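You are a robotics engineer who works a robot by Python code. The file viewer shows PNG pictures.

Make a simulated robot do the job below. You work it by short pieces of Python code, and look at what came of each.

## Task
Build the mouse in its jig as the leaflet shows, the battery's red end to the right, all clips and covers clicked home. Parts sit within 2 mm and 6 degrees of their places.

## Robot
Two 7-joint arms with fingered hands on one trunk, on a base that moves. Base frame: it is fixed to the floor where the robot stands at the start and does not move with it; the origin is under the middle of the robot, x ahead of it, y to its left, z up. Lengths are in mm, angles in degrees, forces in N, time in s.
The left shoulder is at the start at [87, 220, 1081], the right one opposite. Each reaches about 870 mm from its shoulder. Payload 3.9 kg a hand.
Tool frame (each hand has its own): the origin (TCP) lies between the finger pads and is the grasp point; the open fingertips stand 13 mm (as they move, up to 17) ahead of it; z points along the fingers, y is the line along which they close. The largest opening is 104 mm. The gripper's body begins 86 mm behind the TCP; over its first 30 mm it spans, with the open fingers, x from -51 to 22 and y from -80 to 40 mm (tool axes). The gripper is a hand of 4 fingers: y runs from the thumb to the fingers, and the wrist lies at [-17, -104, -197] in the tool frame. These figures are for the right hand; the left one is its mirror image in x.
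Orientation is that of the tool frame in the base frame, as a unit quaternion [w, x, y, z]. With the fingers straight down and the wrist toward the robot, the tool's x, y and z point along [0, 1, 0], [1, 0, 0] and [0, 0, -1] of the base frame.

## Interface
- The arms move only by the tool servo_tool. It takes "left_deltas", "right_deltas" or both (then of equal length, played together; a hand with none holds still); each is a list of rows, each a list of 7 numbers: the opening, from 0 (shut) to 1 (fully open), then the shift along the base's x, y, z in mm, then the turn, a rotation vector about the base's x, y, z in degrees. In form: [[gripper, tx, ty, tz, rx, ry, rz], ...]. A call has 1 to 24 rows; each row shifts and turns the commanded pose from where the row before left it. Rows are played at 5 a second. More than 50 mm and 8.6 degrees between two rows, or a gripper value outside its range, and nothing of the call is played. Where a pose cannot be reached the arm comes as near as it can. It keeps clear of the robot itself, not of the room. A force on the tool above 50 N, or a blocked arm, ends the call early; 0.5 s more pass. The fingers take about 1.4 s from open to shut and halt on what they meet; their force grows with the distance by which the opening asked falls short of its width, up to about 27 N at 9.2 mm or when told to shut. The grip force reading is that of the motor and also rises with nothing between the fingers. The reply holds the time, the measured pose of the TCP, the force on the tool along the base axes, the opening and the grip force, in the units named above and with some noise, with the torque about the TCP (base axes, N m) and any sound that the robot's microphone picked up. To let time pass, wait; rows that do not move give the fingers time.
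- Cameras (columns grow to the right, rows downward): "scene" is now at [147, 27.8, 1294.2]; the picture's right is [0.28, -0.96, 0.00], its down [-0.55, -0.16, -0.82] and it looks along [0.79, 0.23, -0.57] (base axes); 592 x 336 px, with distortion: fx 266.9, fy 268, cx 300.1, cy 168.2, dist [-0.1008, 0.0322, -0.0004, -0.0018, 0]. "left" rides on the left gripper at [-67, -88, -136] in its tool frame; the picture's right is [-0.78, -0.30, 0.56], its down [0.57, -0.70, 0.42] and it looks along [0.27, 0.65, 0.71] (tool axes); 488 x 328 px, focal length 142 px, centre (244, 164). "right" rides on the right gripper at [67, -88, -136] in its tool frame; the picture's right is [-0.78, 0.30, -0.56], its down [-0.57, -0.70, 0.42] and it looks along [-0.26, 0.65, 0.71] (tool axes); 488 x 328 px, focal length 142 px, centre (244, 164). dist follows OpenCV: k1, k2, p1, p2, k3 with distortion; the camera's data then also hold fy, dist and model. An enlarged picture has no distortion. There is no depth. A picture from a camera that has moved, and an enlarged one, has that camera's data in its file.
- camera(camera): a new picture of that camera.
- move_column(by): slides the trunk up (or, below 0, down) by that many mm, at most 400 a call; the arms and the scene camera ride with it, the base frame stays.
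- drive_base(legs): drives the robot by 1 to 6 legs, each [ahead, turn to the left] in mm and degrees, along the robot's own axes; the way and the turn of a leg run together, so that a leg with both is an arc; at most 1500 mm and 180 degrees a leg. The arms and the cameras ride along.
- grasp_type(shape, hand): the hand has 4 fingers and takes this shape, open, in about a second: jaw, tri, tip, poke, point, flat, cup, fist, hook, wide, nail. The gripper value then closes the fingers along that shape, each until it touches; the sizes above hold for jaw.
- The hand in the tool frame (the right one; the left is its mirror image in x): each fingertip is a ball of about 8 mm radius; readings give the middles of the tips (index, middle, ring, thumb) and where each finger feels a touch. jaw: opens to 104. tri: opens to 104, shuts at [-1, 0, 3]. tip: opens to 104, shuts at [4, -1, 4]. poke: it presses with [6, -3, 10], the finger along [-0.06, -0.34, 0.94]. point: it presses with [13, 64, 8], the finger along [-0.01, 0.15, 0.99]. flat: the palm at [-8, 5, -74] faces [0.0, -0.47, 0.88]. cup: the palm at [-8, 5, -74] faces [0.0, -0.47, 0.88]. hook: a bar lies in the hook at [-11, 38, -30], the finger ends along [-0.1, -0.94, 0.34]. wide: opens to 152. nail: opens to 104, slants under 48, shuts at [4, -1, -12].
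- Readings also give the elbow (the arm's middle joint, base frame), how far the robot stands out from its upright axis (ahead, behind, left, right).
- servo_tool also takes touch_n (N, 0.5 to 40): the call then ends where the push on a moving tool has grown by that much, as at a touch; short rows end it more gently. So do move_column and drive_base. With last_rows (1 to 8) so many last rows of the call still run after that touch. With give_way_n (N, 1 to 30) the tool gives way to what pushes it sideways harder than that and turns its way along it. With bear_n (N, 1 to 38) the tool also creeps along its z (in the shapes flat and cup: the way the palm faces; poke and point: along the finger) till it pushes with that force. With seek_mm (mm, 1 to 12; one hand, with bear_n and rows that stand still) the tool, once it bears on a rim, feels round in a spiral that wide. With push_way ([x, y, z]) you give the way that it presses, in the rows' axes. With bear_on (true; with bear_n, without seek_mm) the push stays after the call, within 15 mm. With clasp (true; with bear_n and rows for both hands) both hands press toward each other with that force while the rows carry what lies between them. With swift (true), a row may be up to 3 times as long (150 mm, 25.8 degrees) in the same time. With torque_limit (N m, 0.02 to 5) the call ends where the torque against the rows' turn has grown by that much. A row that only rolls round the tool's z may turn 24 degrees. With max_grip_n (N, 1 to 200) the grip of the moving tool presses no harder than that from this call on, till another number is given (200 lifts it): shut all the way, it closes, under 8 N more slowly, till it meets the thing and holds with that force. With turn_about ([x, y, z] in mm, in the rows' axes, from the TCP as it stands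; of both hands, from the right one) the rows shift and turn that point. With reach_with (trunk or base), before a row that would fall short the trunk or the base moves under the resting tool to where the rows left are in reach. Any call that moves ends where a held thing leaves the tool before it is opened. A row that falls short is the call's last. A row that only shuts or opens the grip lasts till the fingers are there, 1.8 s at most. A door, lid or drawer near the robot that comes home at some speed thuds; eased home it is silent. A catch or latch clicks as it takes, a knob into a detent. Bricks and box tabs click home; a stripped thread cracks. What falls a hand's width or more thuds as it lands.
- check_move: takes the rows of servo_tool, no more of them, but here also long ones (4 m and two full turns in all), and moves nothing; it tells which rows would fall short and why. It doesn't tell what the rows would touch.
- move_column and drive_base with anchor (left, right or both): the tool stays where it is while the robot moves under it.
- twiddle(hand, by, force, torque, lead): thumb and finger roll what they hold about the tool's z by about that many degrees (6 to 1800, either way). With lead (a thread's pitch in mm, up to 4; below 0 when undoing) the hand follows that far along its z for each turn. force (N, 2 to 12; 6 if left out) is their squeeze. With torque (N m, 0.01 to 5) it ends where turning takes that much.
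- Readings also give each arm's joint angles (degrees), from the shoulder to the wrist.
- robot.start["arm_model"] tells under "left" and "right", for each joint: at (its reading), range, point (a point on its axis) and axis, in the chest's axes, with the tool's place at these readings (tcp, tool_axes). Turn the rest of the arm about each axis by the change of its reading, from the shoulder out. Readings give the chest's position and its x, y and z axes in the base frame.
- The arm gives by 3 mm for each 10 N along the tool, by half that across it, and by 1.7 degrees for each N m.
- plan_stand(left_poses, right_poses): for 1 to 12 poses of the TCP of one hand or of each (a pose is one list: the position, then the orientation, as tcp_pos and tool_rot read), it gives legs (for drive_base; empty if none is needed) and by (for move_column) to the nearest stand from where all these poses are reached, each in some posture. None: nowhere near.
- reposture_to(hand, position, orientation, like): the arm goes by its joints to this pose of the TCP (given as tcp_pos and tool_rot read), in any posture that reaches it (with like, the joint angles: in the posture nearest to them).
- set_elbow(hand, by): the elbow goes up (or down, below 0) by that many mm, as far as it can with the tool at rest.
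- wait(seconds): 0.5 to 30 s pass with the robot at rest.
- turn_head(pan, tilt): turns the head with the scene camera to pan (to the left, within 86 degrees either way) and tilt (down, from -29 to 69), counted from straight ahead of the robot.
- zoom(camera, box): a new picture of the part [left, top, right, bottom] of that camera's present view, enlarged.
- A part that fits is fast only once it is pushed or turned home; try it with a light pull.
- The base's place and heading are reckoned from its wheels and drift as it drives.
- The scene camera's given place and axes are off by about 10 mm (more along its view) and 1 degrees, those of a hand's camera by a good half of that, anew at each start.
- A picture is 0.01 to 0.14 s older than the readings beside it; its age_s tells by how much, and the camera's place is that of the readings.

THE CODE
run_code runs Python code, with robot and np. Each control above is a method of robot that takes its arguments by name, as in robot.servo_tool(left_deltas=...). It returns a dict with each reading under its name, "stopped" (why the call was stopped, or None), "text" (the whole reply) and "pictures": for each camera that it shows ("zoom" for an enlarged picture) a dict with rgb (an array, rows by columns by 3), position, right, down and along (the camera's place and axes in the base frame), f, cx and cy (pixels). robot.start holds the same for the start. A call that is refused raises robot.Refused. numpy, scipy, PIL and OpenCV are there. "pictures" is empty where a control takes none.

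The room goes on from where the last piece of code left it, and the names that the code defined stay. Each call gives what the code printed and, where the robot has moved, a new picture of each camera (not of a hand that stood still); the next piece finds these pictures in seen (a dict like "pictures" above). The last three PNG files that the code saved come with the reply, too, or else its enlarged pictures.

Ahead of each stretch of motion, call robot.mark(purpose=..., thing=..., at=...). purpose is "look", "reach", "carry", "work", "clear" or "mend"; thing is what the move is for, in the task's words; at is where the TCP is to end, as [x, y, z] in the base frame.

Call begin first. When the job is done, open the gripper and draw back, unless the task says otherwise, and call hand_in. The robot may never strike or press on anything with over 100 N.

Request:
begin()

```text
The code runs in /workdir/runs/start0.
t: 0.0
left_tcp_pos: [558.3, 239.9, 1083.5]
left_tool_rot: [0.0, 0.707, 0.707, 0.0]
left_force: [0.7, 0.0, 0.3]
left_moment: [0.01, 0.01, 0.02]
left_width: 103.9
left_grasp_force: 0.0
left_shape: jaw
left_fingertips: [[-12.0, 59.3, 2.9], [11.1, 60.1, 4.0], [35.2, 60.0, -0.1], [0.2, -59.6, 1.2]]
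left_joint angles: [55.9, 70.7, -20.2, 120.0, 70.7, -99.0, 50.5]
left_elbow: [252.2, 458.3, 1072.1]
right_tcp_pos: [527.3, -162.7, 1097.0]
right_tool_rot: [0.0, 0.707, 0.707, -0.001]
right_force: [-0.4, -0.2, 1.1]
right_moment: [0.01, -0.02, 0.0]
right_width: 103.3
right_grasp_force: 0.0
right_shape: jaw
right_fingertips: [[12.2, 59.6, 3.5], [-11.1, 60.1, 4.0], [-34.6, 58.8, 0.4], [0.3, -60.6, 0.9]]
right_joint angles: [72.4, 69.3, -28.9, 104.4, -106.0, 100.0, -136.1]
right_elbow: [278.7, -439.4, 1116.9]
trunk travel left (down, up): [-525.0, 415.0]
robot x, y, heading: [4.2, 3.5, 0.1]
stands out: [635.0, 235.0, 537.0, 516.0]
chest position: [0.5, 0.5, 1071.5]
chest axes: [[1.0, 0.0, -0.0002], [0.0, 1.0, 0.0], [0.0002, 0.0, 1.0]]
head pan, tilt: [16.0, 34.6]
at 0 s; pictures: scene, right, left
```

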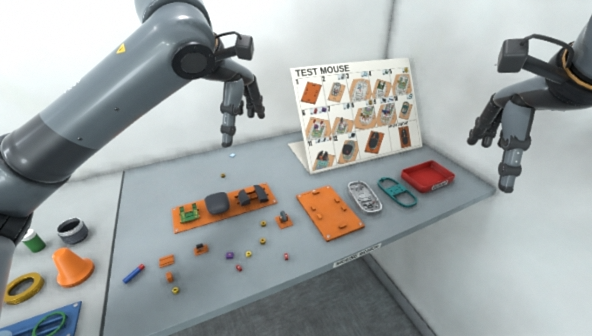

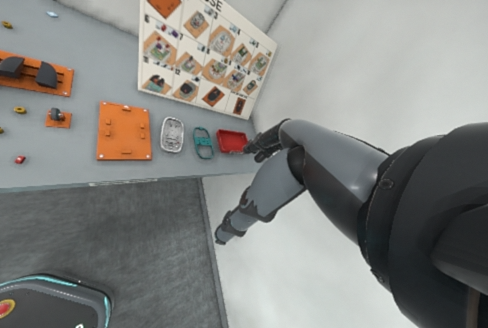

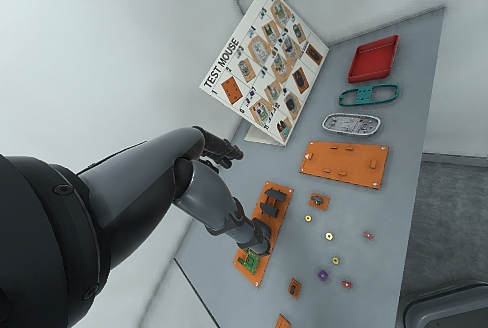

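```python
import json
print(robot.start.keys())
print(json.dumps(robot.start["arm_model"], default=str)[:3000])
for k,v in robot.start['pictures'].items():
    print(k, {kk:(vv if kk!='rgb' else vv.shape) for kk,vv in v.items()})
r=robot.zoom(camera="scene", box=[285,50,430,180])
print(r['text'])
```

```text
dict_keys(['stopped', 'text', 't', 'left_tcp_pos', 'left_tool_rot', 'left_force', 'left_moment', 'left_width', 'left_grasp_force', 'left_shape', 'left_fingertips', 'left_joint angles', 'left_elbow', 'right_tcp_pos', 'right_tool_rot', 'right_force', 'right_moment', 'right_width', 'right_grasp_force', 'right_shape', 'right_fingertips', 'right_joint angles', 'right_elbow', 'trunk travel left (down, up)', 'robot x, y, heading', 'stands out', 'chest position', 'chest axes', 'head pan, tilt', 'pictures', 'arm_model'])
{"left": {"at": [55.92, 70.7, -20.15, 120.02, 70.7, -98.99, 50.53], "range": [[-66.0, 170.0], [-23.0, 147.0], [-147.0, 147.0], [2.0, 144.0], [-164.0, 164.0], [-115.0, 115.0], [-172.0, 172.0]], "point": [[69.8, 153.5, 0.1], [86.8, 220.4, 8.7], [129.5, 295.5, 1.7], [251.7, 459.6, 1.3], [320.2, 393.2, 62.1], [452.5, 255.7, 207.2], [485.6, 255.7, 163.3]], "axis": [[0.0001, -0.9553, -0.2955], [0.5602, -0.2448, 0.7914], [-0.4925, -0.8666, 0.0806], [0.4323, -0.324, -0.8415], [-0.4075, 0.7623, -0.5028], [-0.6162, -0.6359, -0.4646], [-0.6019, -0.0002, 0.7986]], "slides": [false, false, false, false, false, false, false], "tcp": [557.0, 238.9, 10.7], "tool_axes": [[-0.0003, 1.0, -0.0001], [1.0, 0.0003, 0.0001], [0.0001, -0.0001, -1.0]]}, "right": {"at": [72.43, 69.31, -28.92, 104.44, -106.03, 100.02, -136.14], "range": [[-66.0, 170.0], [-23.0, 147.0], [-147.0, 147.0], [2.0, 144.0], [-164.0, 164.0], [-115.0, 115.0], [-172.0, 172.0]], "point": [[69.8, -153.6, 0.1], [89.4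, -218.8, 13.8], [140.2, -289.0, 18.7], [277.4, -437.9, 47.9], [349.3, -383.2, 115.8], [422.4, -180.7, 221.4], [455.4, -180.6, 177.5]], "axis": [[-0.0001, -0.9553, 0.2955], [-0.3017, -0.2817, -0.9108], [0.5854, -0.8088, 0.0562], [-0.5128, -0.3156, 0.7984], [0.4622, 0.6823, 0.5665], [-0.5538, 0.721, -0.4166], [0.6017, 0.0006, -0.7988]], "slides": [false, false, false, false, false, false, false], "tcp": [526.7, -163.7, 24.9], "tool_axes": [[-0.0005, 1.0, 0.0004], [1.0, 0.0005, -0.0002], [-0.0002, 0.0004, -1.0]]}}
scene {'position': array([ 147. ,   27.8, 1294.2]), 'right': array([ 0.2755, -0.9613,  0.    ]), 'down': array([-0.5454, -0.1563, -0.8235]), 'along': array([ 0.7916,  0.2269, -0.5673]), 'f': 266.9, 'cx': 300.1, 'cy': 168.2, 'fy': 268.0, 'dist': array([-0.1008,  0.0322, -0.0004, -0.0018,  0.    ]), 'model': 'radial', 'age_s': 0.023, 'rgb': (336, 592, 3)}
right {'position': array([ 438.8,  -96.4, 1233.6]), 'right': array([ 0.2969, -0.7762,  0.5562]), 'down': array([-0.7016, -0.5725, -0.4243]), 'along': array([ 0.6477, -0.2643, -0.7146]), 'f': 141.5, 'cx': 244.0, 'cy': 164.0, 'age_s': 0.036, 'rgb': (328, 488, 3)}
left {'position': array([ 470.4,  173.1, 1219.7]), 'right': array([-0.2956, -0.777 , -0.5559]), 'down': array([-0.7022,  0.5713, -0.425 ]), 'along': array([ 0.6478,  0.2647, -0.7144]), 'f': 141.5, 'cx': 244.0, 'cy': 164.0, 'age_s': 0.031, 'rgb': (328, 488, 3)}
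2.48 times; it has an f, cx and cy of its own
at 0 s; pictures: 002_zoom.png
```

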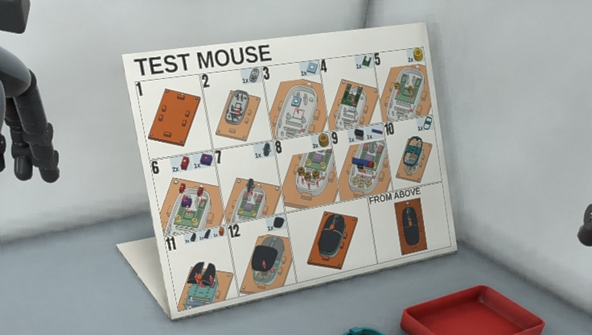

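```python
from PIL import Image
import cv2
def save(img,name,scale=1):
    im=Image.fromarray(img)
    if scale!=1: im=im.resize((int(im.width*scale),int(im.height*scale)),Image.LANCZOS)
    im.save(name)
def zoom(cam,box,name=None,scale=1):
    r=robot.zoom(camera=cam,box=[float(b) for b in box])
    p=r['pictures']['zoom']
    if name: save(p['rgb'],name,scale)
    return p
a=zoom('scene',[292,68,372,118],'a.png',2)
b=zoom('scene',[345,62,425,112],'b.png',2)
c=zoom('scene',[298,100,378,150],'c.png',2)
print({k:v for k,v in a.items() if k!='rgb'},a['rgb'].shape)
```

```text
{'position': array([ 147. ,   27.8, 1294.2]), 'right': array([ 0.2755, -0.9613,  0.    ]), 'down': array([-0.5454, -0.1563, -0.8235]), 'along': array([ 0.7916,  0.2269, -0.5673]), 'f': 1723.7, 'cx': 84.5, 'cy': 658.3, 'age_s': 0.023} (335, 592, 3)
at 0 s; pictures: a.png, b.png, c.png
```

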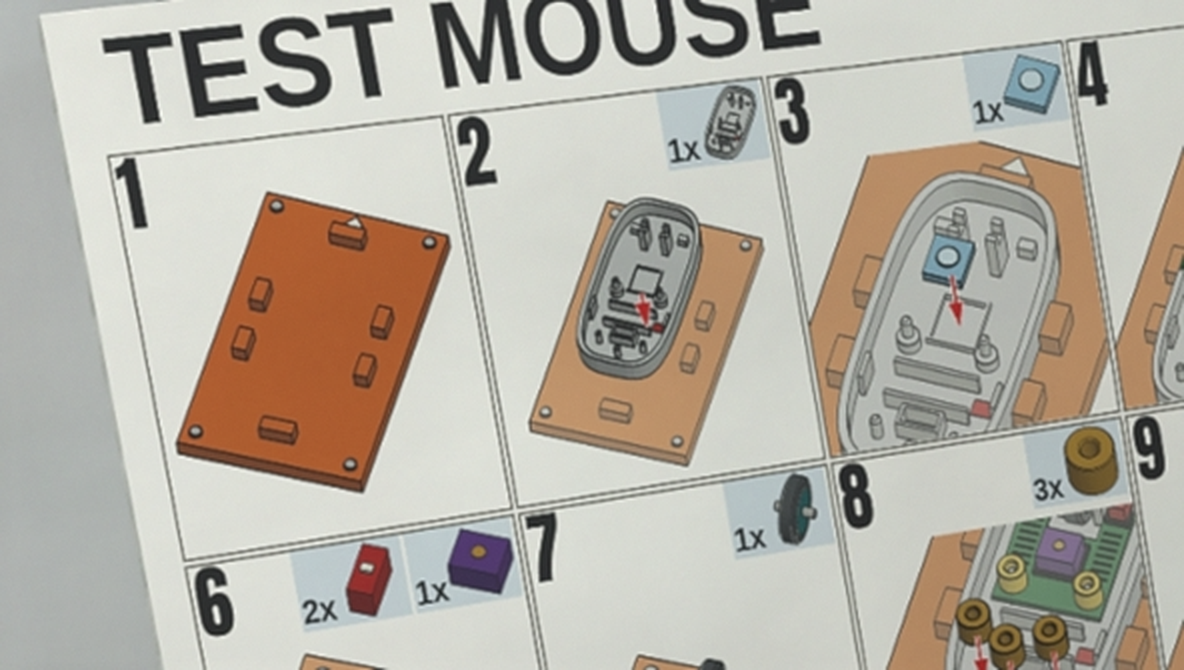

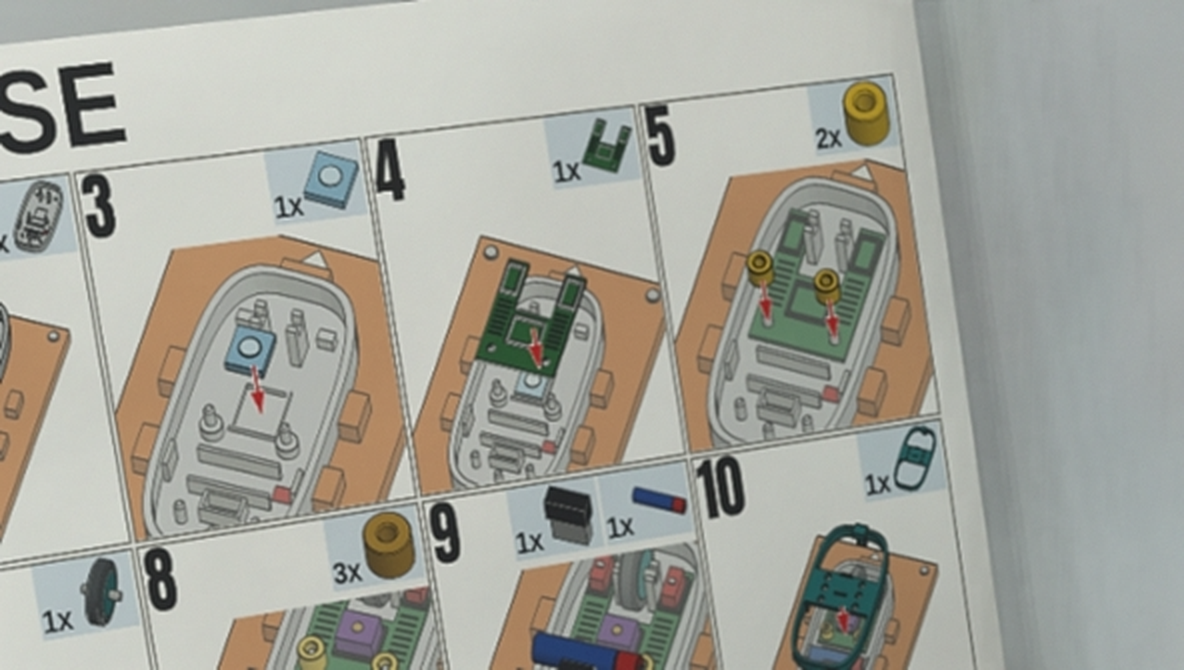

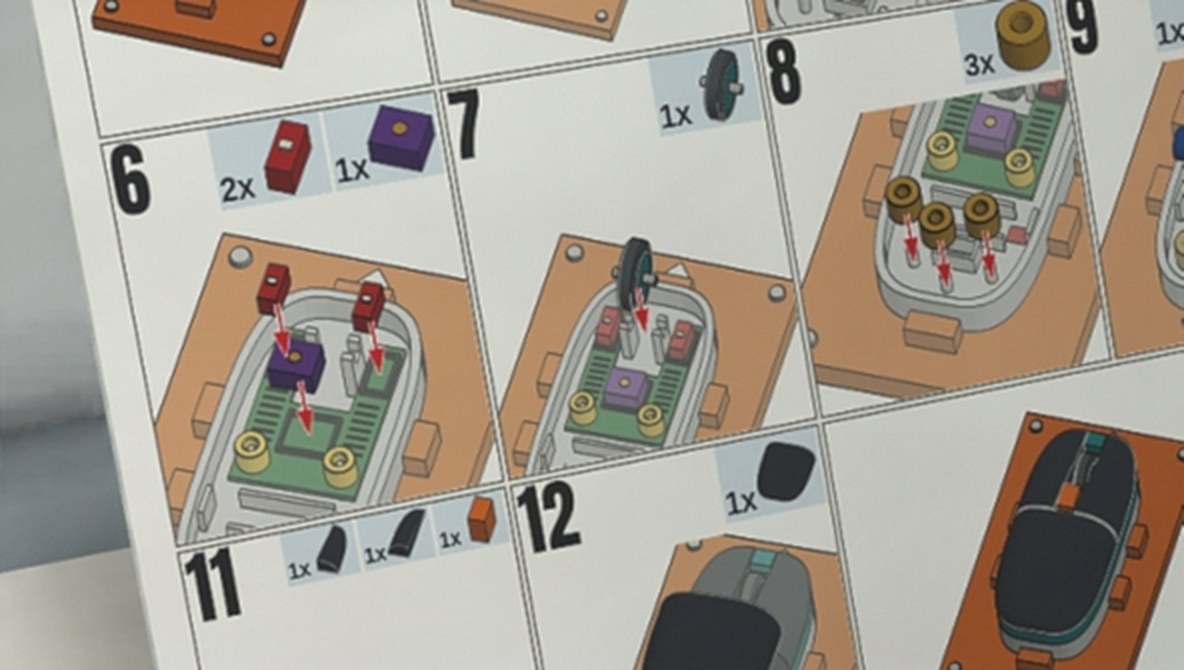

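```python
a=zoom('scene',[350,92,425,138],'a.png',2)
b=zoom('scene',[303,132,378,178],'b.png',2)
c=zoom('scene',[352,120,427,166],'c.png',2)
```

```text
at 0 s; pictures: a.png, b.png, c.png
```

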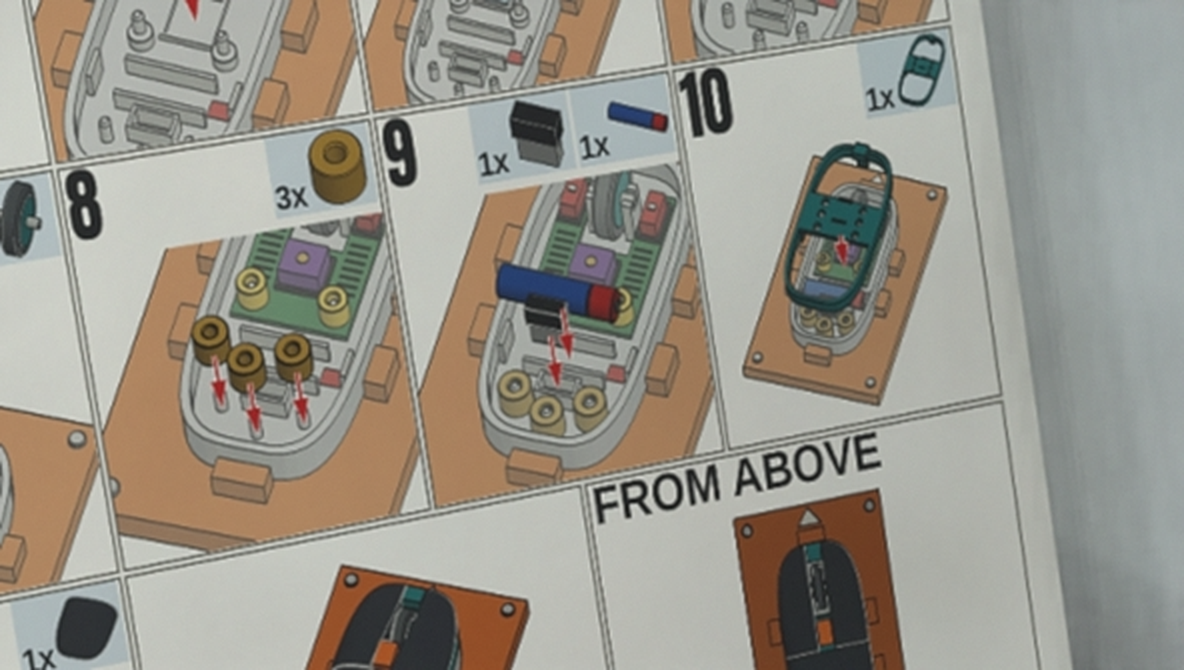

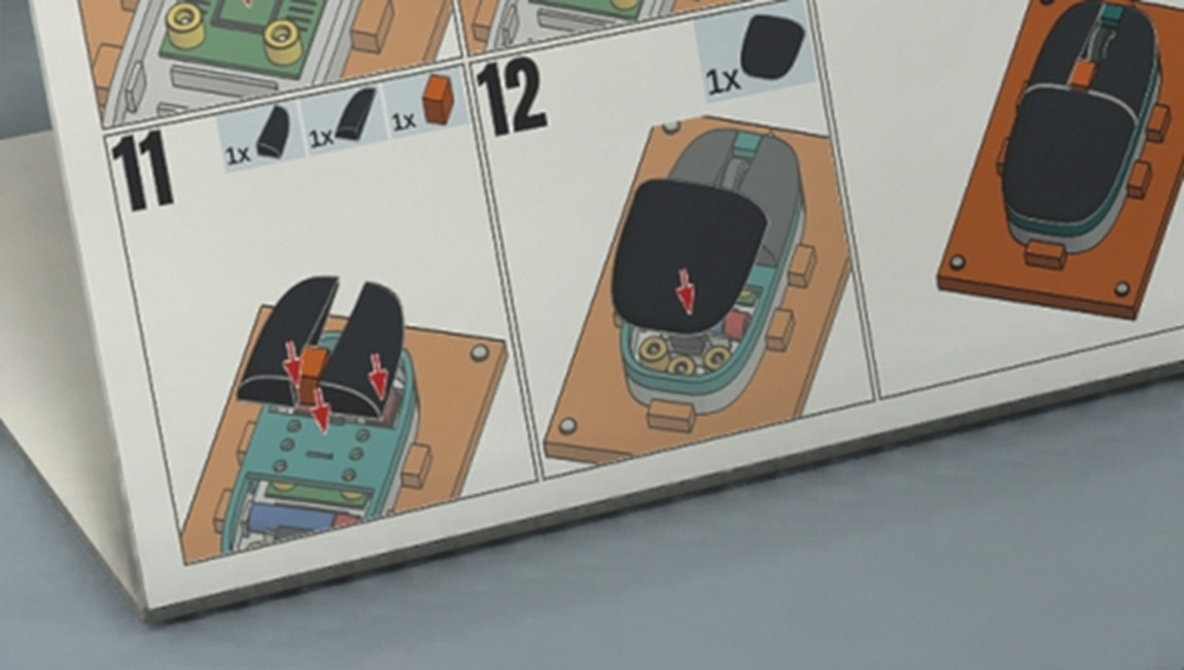

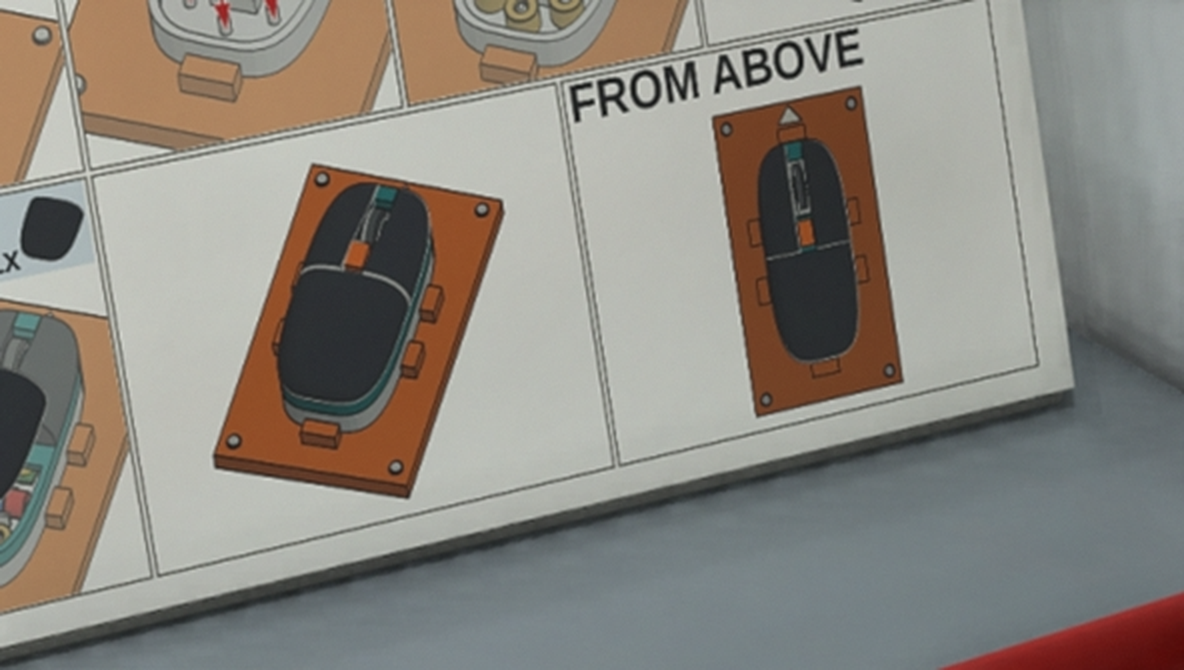

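```python
a=zoom('scene',[290,150,470,250],'a.png',2)
b=zoom('scene',[160,170,300,250],'b.png',2)
c=zoom('scene',[110,210,300,310],'c.png',2)
```

```text
at 0 s; pictures: a.png, b.png, c.png
```

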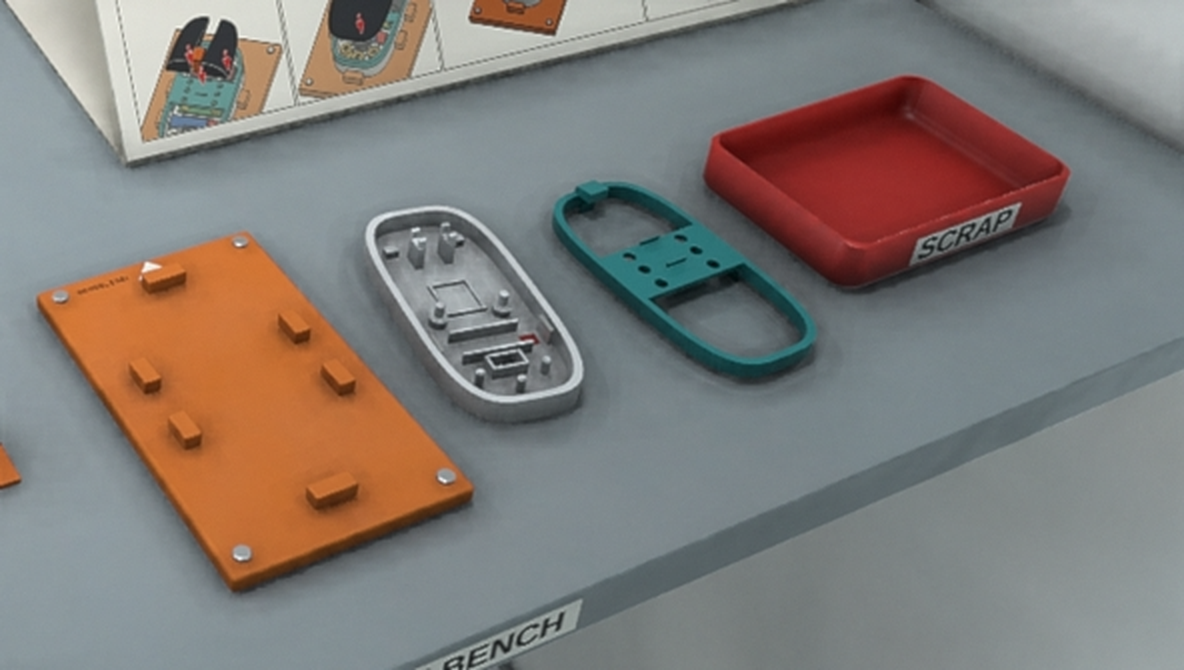

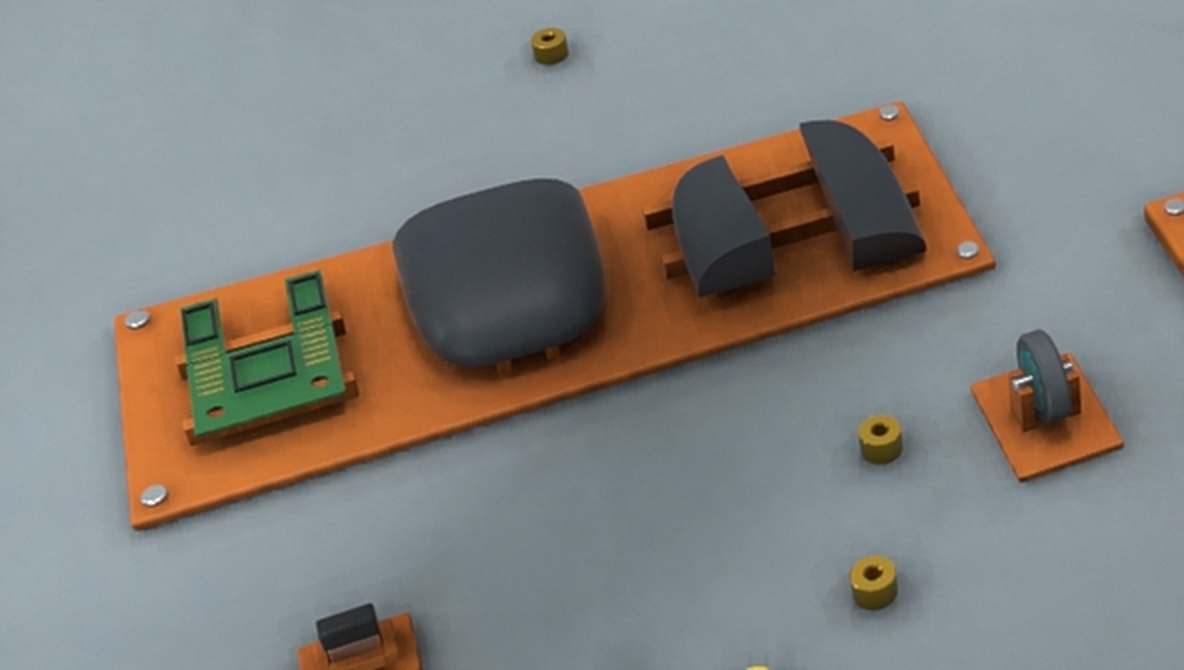

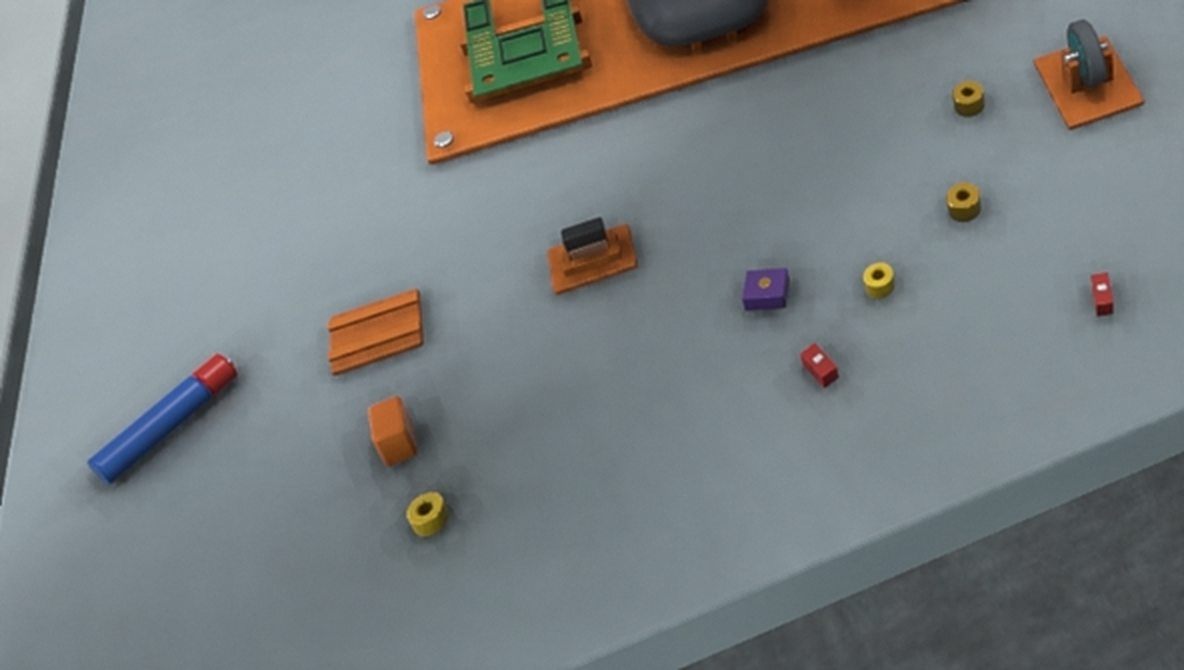

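```python
a=zoom('scene',[335,175,400,218],'a.png',2)
b=zoom('scene',[365,170,430,213],'b.png',2)
c=zoom('scene',[195,140,270,185],'c.png',2)
```

```text
at 0 s; pictures: a.png, b.png, c.png
```

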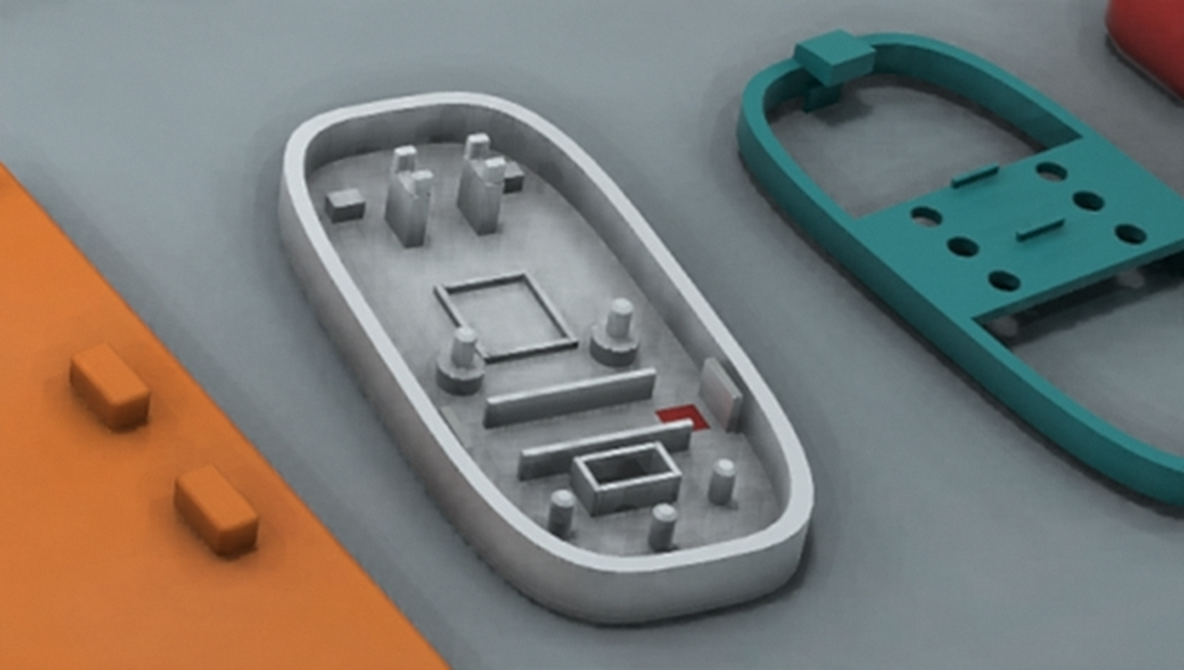

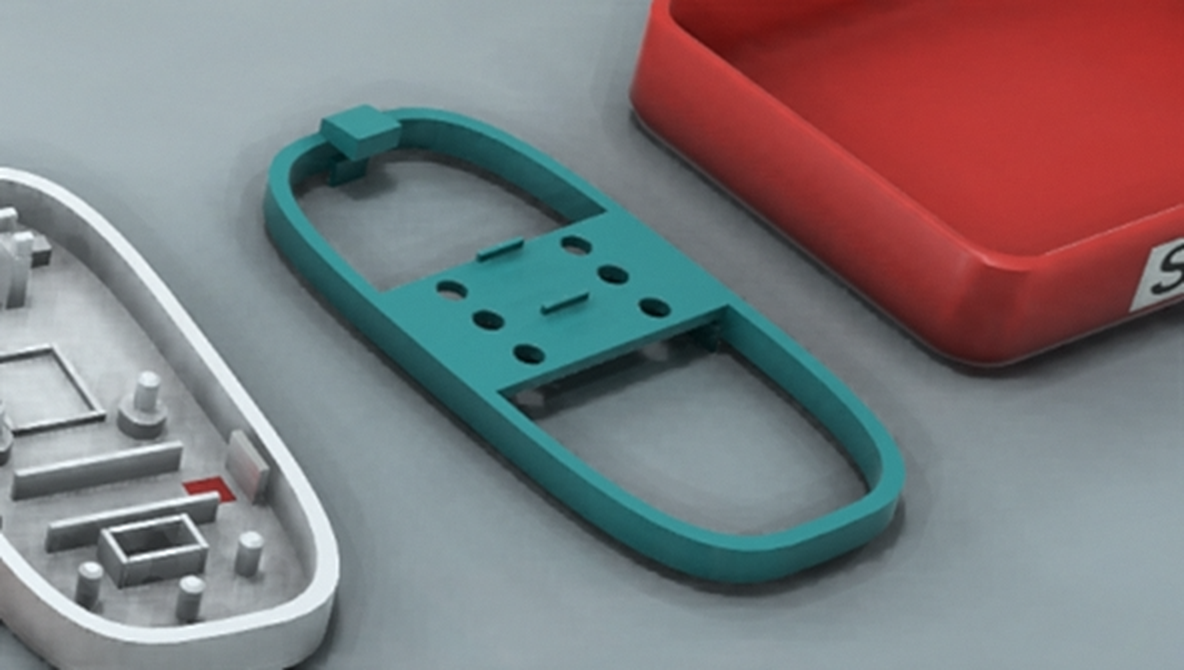

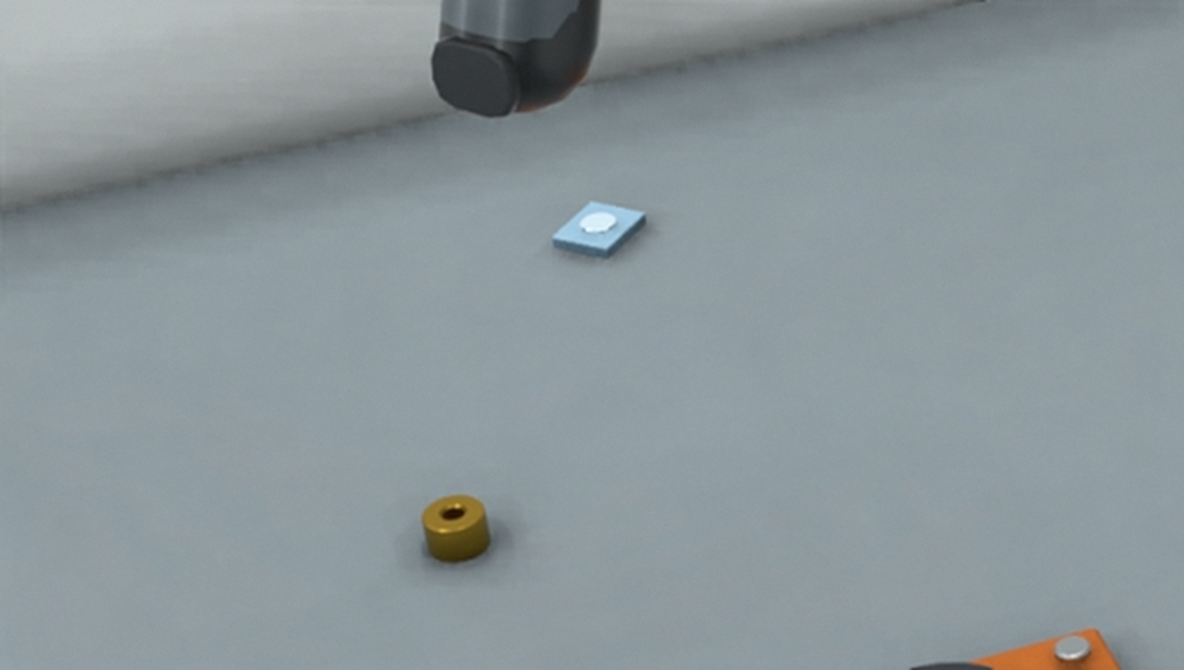

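```python
import pickle
a=zoom('left',[280,20,440,200],'a.png',2)
b=zoom('left',[220,170,400,328],'b.png',2)
c=zoom('right',[0,40,260,190],'c.png',2)
for p in (a,b,c): print({k:v for k,v in p.items() if k!='rgb'},p['rgb'].shape)
```

```text
{'position': array([ 470.4,  173.1, 1219.7]), 'right': array([-0.2956, -0.777 , -0.5559]), 'down': array([-0.7022,  0.5713, -0.425 ]), 'along': array([ 0.6478,  0.2647, -0.7144]), 'f': 257.8, 'cx': 43.4, 'cy': 262.4, 'age_s': 0.031} (328, 488, 3)
{'position': array([ 470.4,  173.1, 1219.7]), 'right': array([-0.2956, -0.777 , -0.5559]), 'down': array([-0.7022,  0.5713, -0.425 ]), 'along': array([ 0.6478,  0.2647, -0.7144]), 'f': 293.7, 'cx': 107.0, 'cy': -12.5, 'age_s': 0.031} (328, 488, 3)
{'position': array([ 438.8,  -96.4, 1233.6]), 'right': array([ 0.2969, -0.7762,  0.5562]), 'down': array([-0.7016, -0.5725, -0.4243]), 'along': array([ 0.6477, -0.2643, -0.7146]), 'f': 265.5, 'cx': 458.0, 'cy': 256.0, 'age_s': 0.036} (328, 488, 3)
at 0 s; pictures: a.png, b.png, c.png
```

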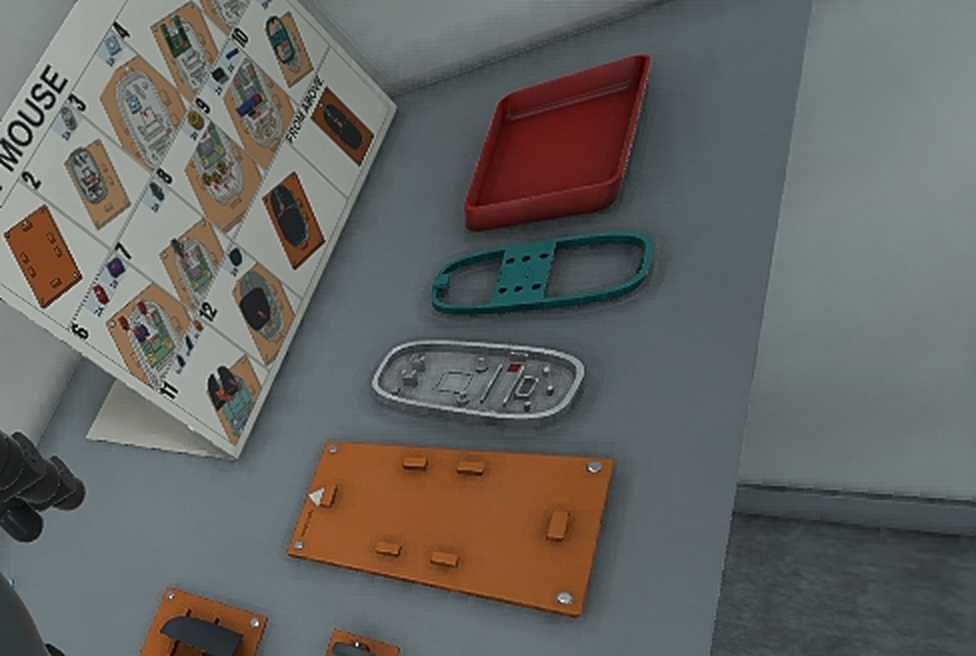

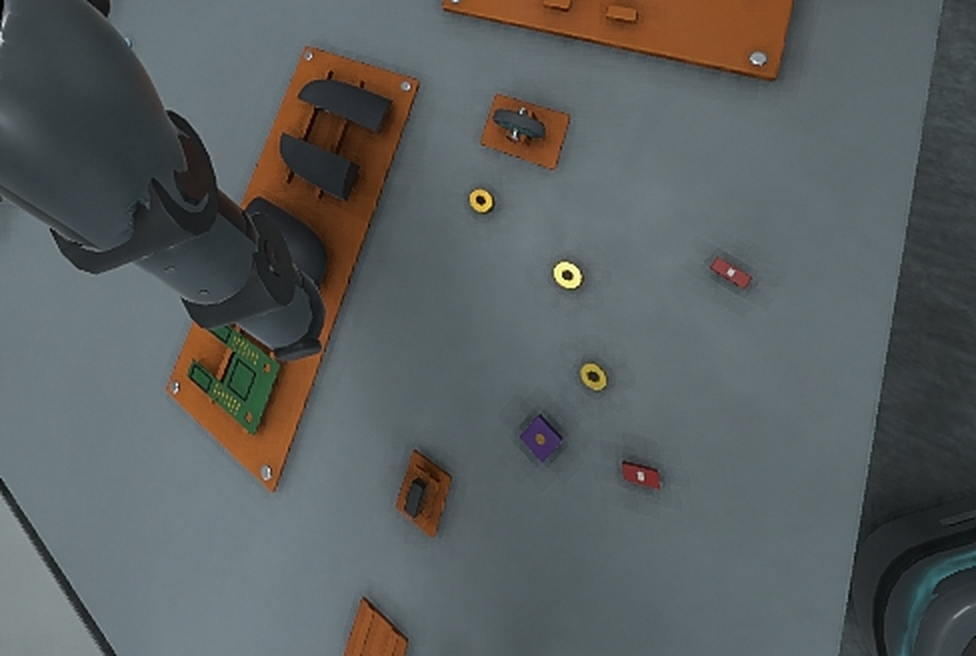

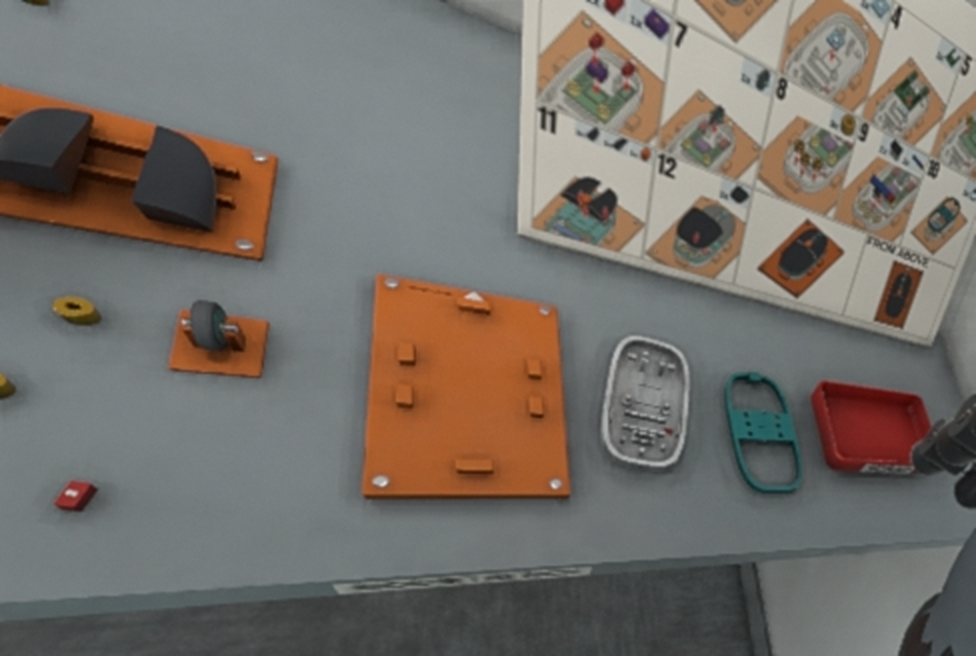

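```python
from scipy.spatial.transform import Rotation as Rot
from scipy.optimize import least_squares
def ray(p,u,v):
    d=p['along']+p['right']*(u-p['cx'])/p['f']+p['down']*(v-p['cy'])/p['f']
    return np.array(p['position'],float),d/np.linalg.norm(d)
def proj(p,X):
    X=np.asarray(X,float)-p['position']
    z=X@p['along']
    return np.stack([p['cx']+p['f']*(X@p['right'])/z,p['cy']+p['f']*(X@p['down'])/z],-1)
def tri(rs):
    A=np.zeros((3,3));b=np.zeros(3)
    for o,d in rs:
        M=np.eye(3)-np.outer(d,d);A+=M;b+=M@o
    X=np.linalg.solve(A,b)
    return X,[float(np.linalg.norm(np.cross(X-o,d))) for o,d in rs]
def onz(p,u,v,z):
    o,d=ray(p,u,v);return o+d*(z-o[2])/d[2]
La,Lb,Rc=a,b,c
Sa=zoom('scene',[290,150,470,250]);Sb=zoom('scene',[160,170,300,250]);Sc=zoom('scene',[110,210,300,310])
def h(p,u,v,s=2): return ray(p,(u+.5)/s-.5,(v+.5)/s-.5)
pts={'jFL':[(Sa,60,296),(La,298,545),(Rc,391,283)],
'jFR':[(Sa,239,241),(La,332,449),(Rc,545,309)],
'jNL':[(Sa,241,552),(La,564,598),(Rc,380,481)],
'jNR':[(Sa,446,475),(La,594,467),(Rc,555,483)],
'tFR':[(Sb,888,112),(Lb,308,56),(Rc,260,157)],
'tNR':[(Sb,967,249),(Lb,405,86),(Rc,244,244)],
'tFL':[(Sb,136,319),(Lb,176,387)],
'tNL':[(Sb,153,494),(Lb,266,472)],
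'sw':[(Sc,1101,287),(Lb,731,272),(Rc,74,492)],
'sw2':[(Sc,817,358),(Lb,640,476)],
'sens':[(Sc,764,283),(Lb,540,439)],
}
for k,v in pts.items():
    X,e=tri([h(*x) for x in v]);print(k,X.round(1),np.round(e,1), tri([h(*x) for x in v[1:]])[0].round(1) if len(v)>2 else '')
```

```text
jFL [665.7 169.2 845.3] [10.7  8.2  7.8] [660.9 161.1 861.8]
jFR [717.8 104.1 849.6] [10.8  7.2  8.2] [713.   98.9 863.3]
jNL [551.2  72.3 845.4] [9.5 7.4 8.2] [550.8  68.5 861.2]
jNR [604.5   7.7 848.9] [9.3 6.5 7.9] [602.8   6.2 862.8]
tFR [695.8 280.4 836.1] [10.7  9.3  8.3] [687.1 265.5 857. ]
tNR [635.4 229.1 837.7] [10.5  8.8  8.5] [630.2 217.5 857.7]
tFL [541.6 477.3 816.4] [7. 7.] 
tNL [478.6 422.2 820.3] [6.5 6.5] 
sw [480.8 146.4 838.5] [9.6 8.4 9.4] [483.1 139.3 857.9]
sw2 [424.3 228.8 832.3] [6.9 6.9] 
sens [447.4 261.4 830.6] [7. 7.]
at 0 s; pictures: 018_zoom.png, 019_zoom.png, 020_zoom.png
```

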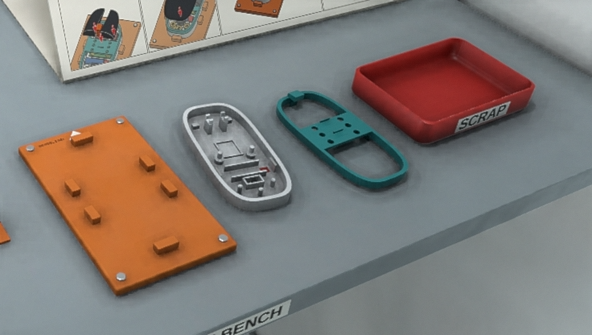

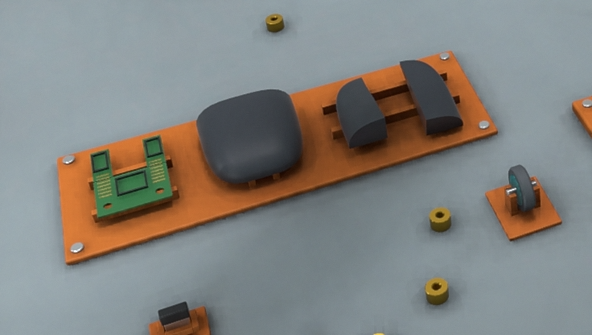

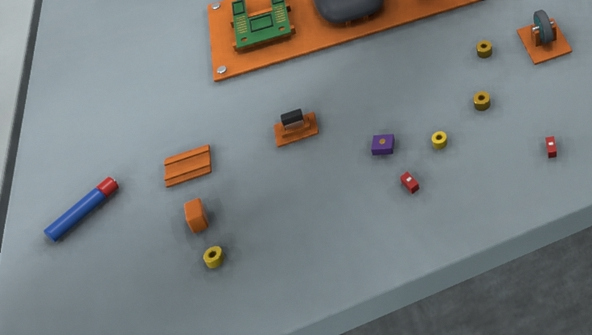

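```python
Sfull=zoom('scene',[0,0,592,336]) if False else None
def corr(p,c):
    # c: rotvec(deg, cam axes) + shift (mm, cam axes)
    R=np.stack([p['right'],p['down'],p['along']],1)
    U,_,Vt=np.linalg.svd(R);R=U@Vt
    R2=R@Rot.from_rotvec(np.radians(c[:3])).as_matrix()
    q=dict(p);q['right'],q['down'],q['along']=R2.T;q['position']=np.array(p['position'])+R@np.array(c[3:6]);return q
cam_of=lambda p: 0 if any(p is x for x in (Sa,Sb,Sc)) else (1 if any(p is x for x in (La,Lb)) else 2)
names=list(pts)
def res(x):
    C=x[:18].reshape(3,6);P=x[18:].reshape(-1,3);r=[]
    for i,k in enumerate(names):
        for p,u,v in pts[k]:
            r+=list((proj(corr(p,C[cam_of(p)]),P[i])-[(u+.5)/2-.5,(v+.5)/2-.5])/0.4)
    r+=list(C[0]/[.8,.8,.8,7,7,12])+list(C[1]/[.5,.5,.5,4,4,7])+list(C[2]/[.5,.5,.5,4,4,7])
    r+=list((P[:4,2]-P[:4,2].mean())/.1)+list((P[4:8,2]-P[4:8,2].mean())/.1)+[(P[8,2]-P[9,2])/.1]
    return np.array(r)
x0=np.r_[np.zeros(18),np.concatenate([tri([h(*x) for x in pts[k]])[0] for k in names])]
s=least_squares(res,x0);print(s.cost);C0=s.x[:18].reshape(3,6);print(C0.round(2))
for k,P in zip(names,s.x[18:].reshape(-1,3)):print(k,P.round(1))
def ortho(p,z,c,ang,w,hh,ppm,grid=None):
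    n=np.array([np.cos(np.radians(ang)),np.sin(np.radians(ang)),0]);t=np.array([n[1],-n[0],0])
    U,V=np.meshgrid((np.arange(int(w*ppm))-w*ppm/2)/ppm,-(np.arange(int(hh*ppm))-hh*ppm/2)/ppm)
    X=np.array([c[0],c[1],z])+U[...,None]*t+V[...,None]*n
    uv=proj(p,X).astype(np.float32)
    return cv2.remap(p['rgb'],uv[...,0],uv[...,1],cv2.INTER_CUBIC)
Sw=zoom('scene',[60,70,540,336])
o=ortho(corr(Sw,C0[0]),850,(600,200),40,1300,700,1)
save(o,'a.png')
```

```text
6.648461229322952
[[ 1.400e-01  4.000e-01  5.200e-01  5.760e+00 -4.550e+00  1.275e+01]
 [-9.000e-02 -4.600e-01 -1.000e-02 -1.660e+00  2.380e+00  3.310e+00]
 [-6.000e-01 -1.300e-01 -2.600e-01  9.600e-01  2.160e+00 -3.520e+00]]
jFL [665.8 167.9 847.1]
jFR [720.7 103.8 847.1]
jNL [552.   72.1 847.1]
jNR [606.5   7.5 847.1]
tFR [692.4 275.3 843.1]
tNR [633.9 225.9 843.1]
tFL [539.  455.3 843.1]
tNL [481.  406.1 843.1]
sw [481.6 144.8 844.1]
sw2 [430.8 226.2 844.1]
sens [453.  257.1 843.9]
at 0 s; pictures: a.png
```

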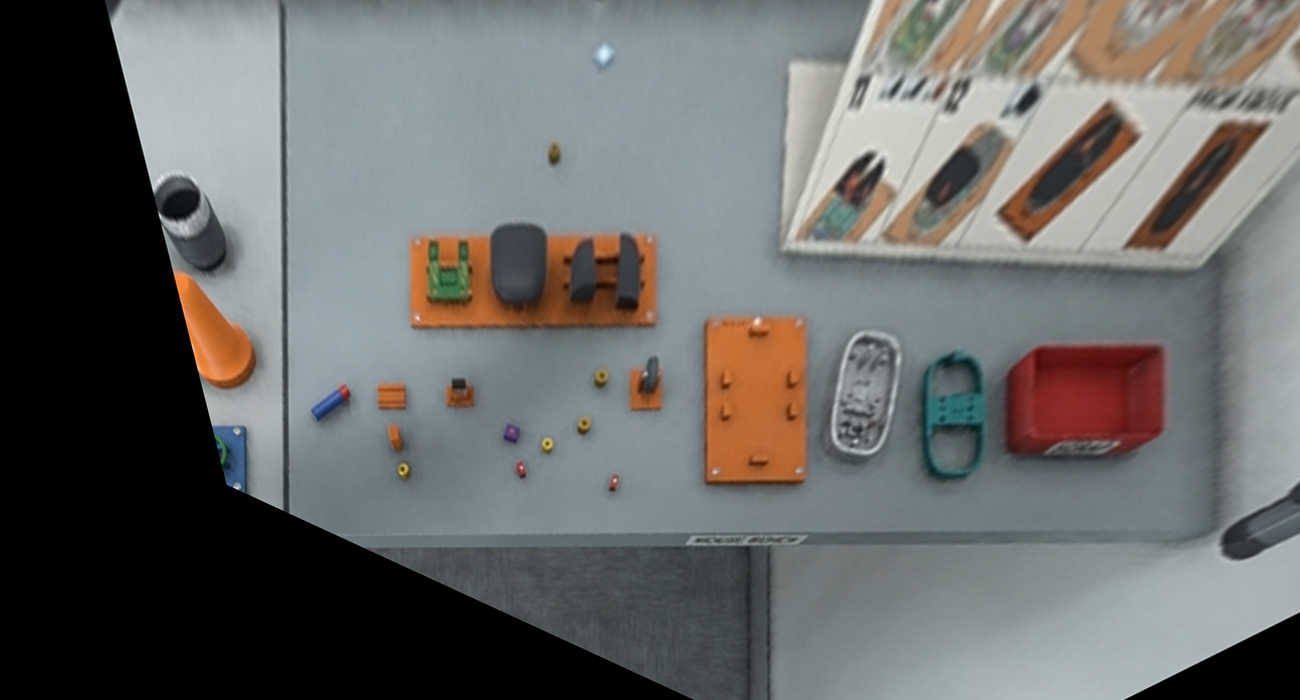

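```python
Rw=zoom('right',[0,120,310,328],'a.png',2)
Lw=zoom('left',[300,140,488,328],'b.png',2)
o1=ortho(corr(Rw,C0[2]),250,(200,0),0,1000,1000,.6);o2=ortho(corr(Lw,C0[1]),250,(200,0),0,1000,1000,.6)
save(np.hstack([o1,o2]),'c.png')
```

```text
at 0 s; pictures: a.png, b.png, c.png
```

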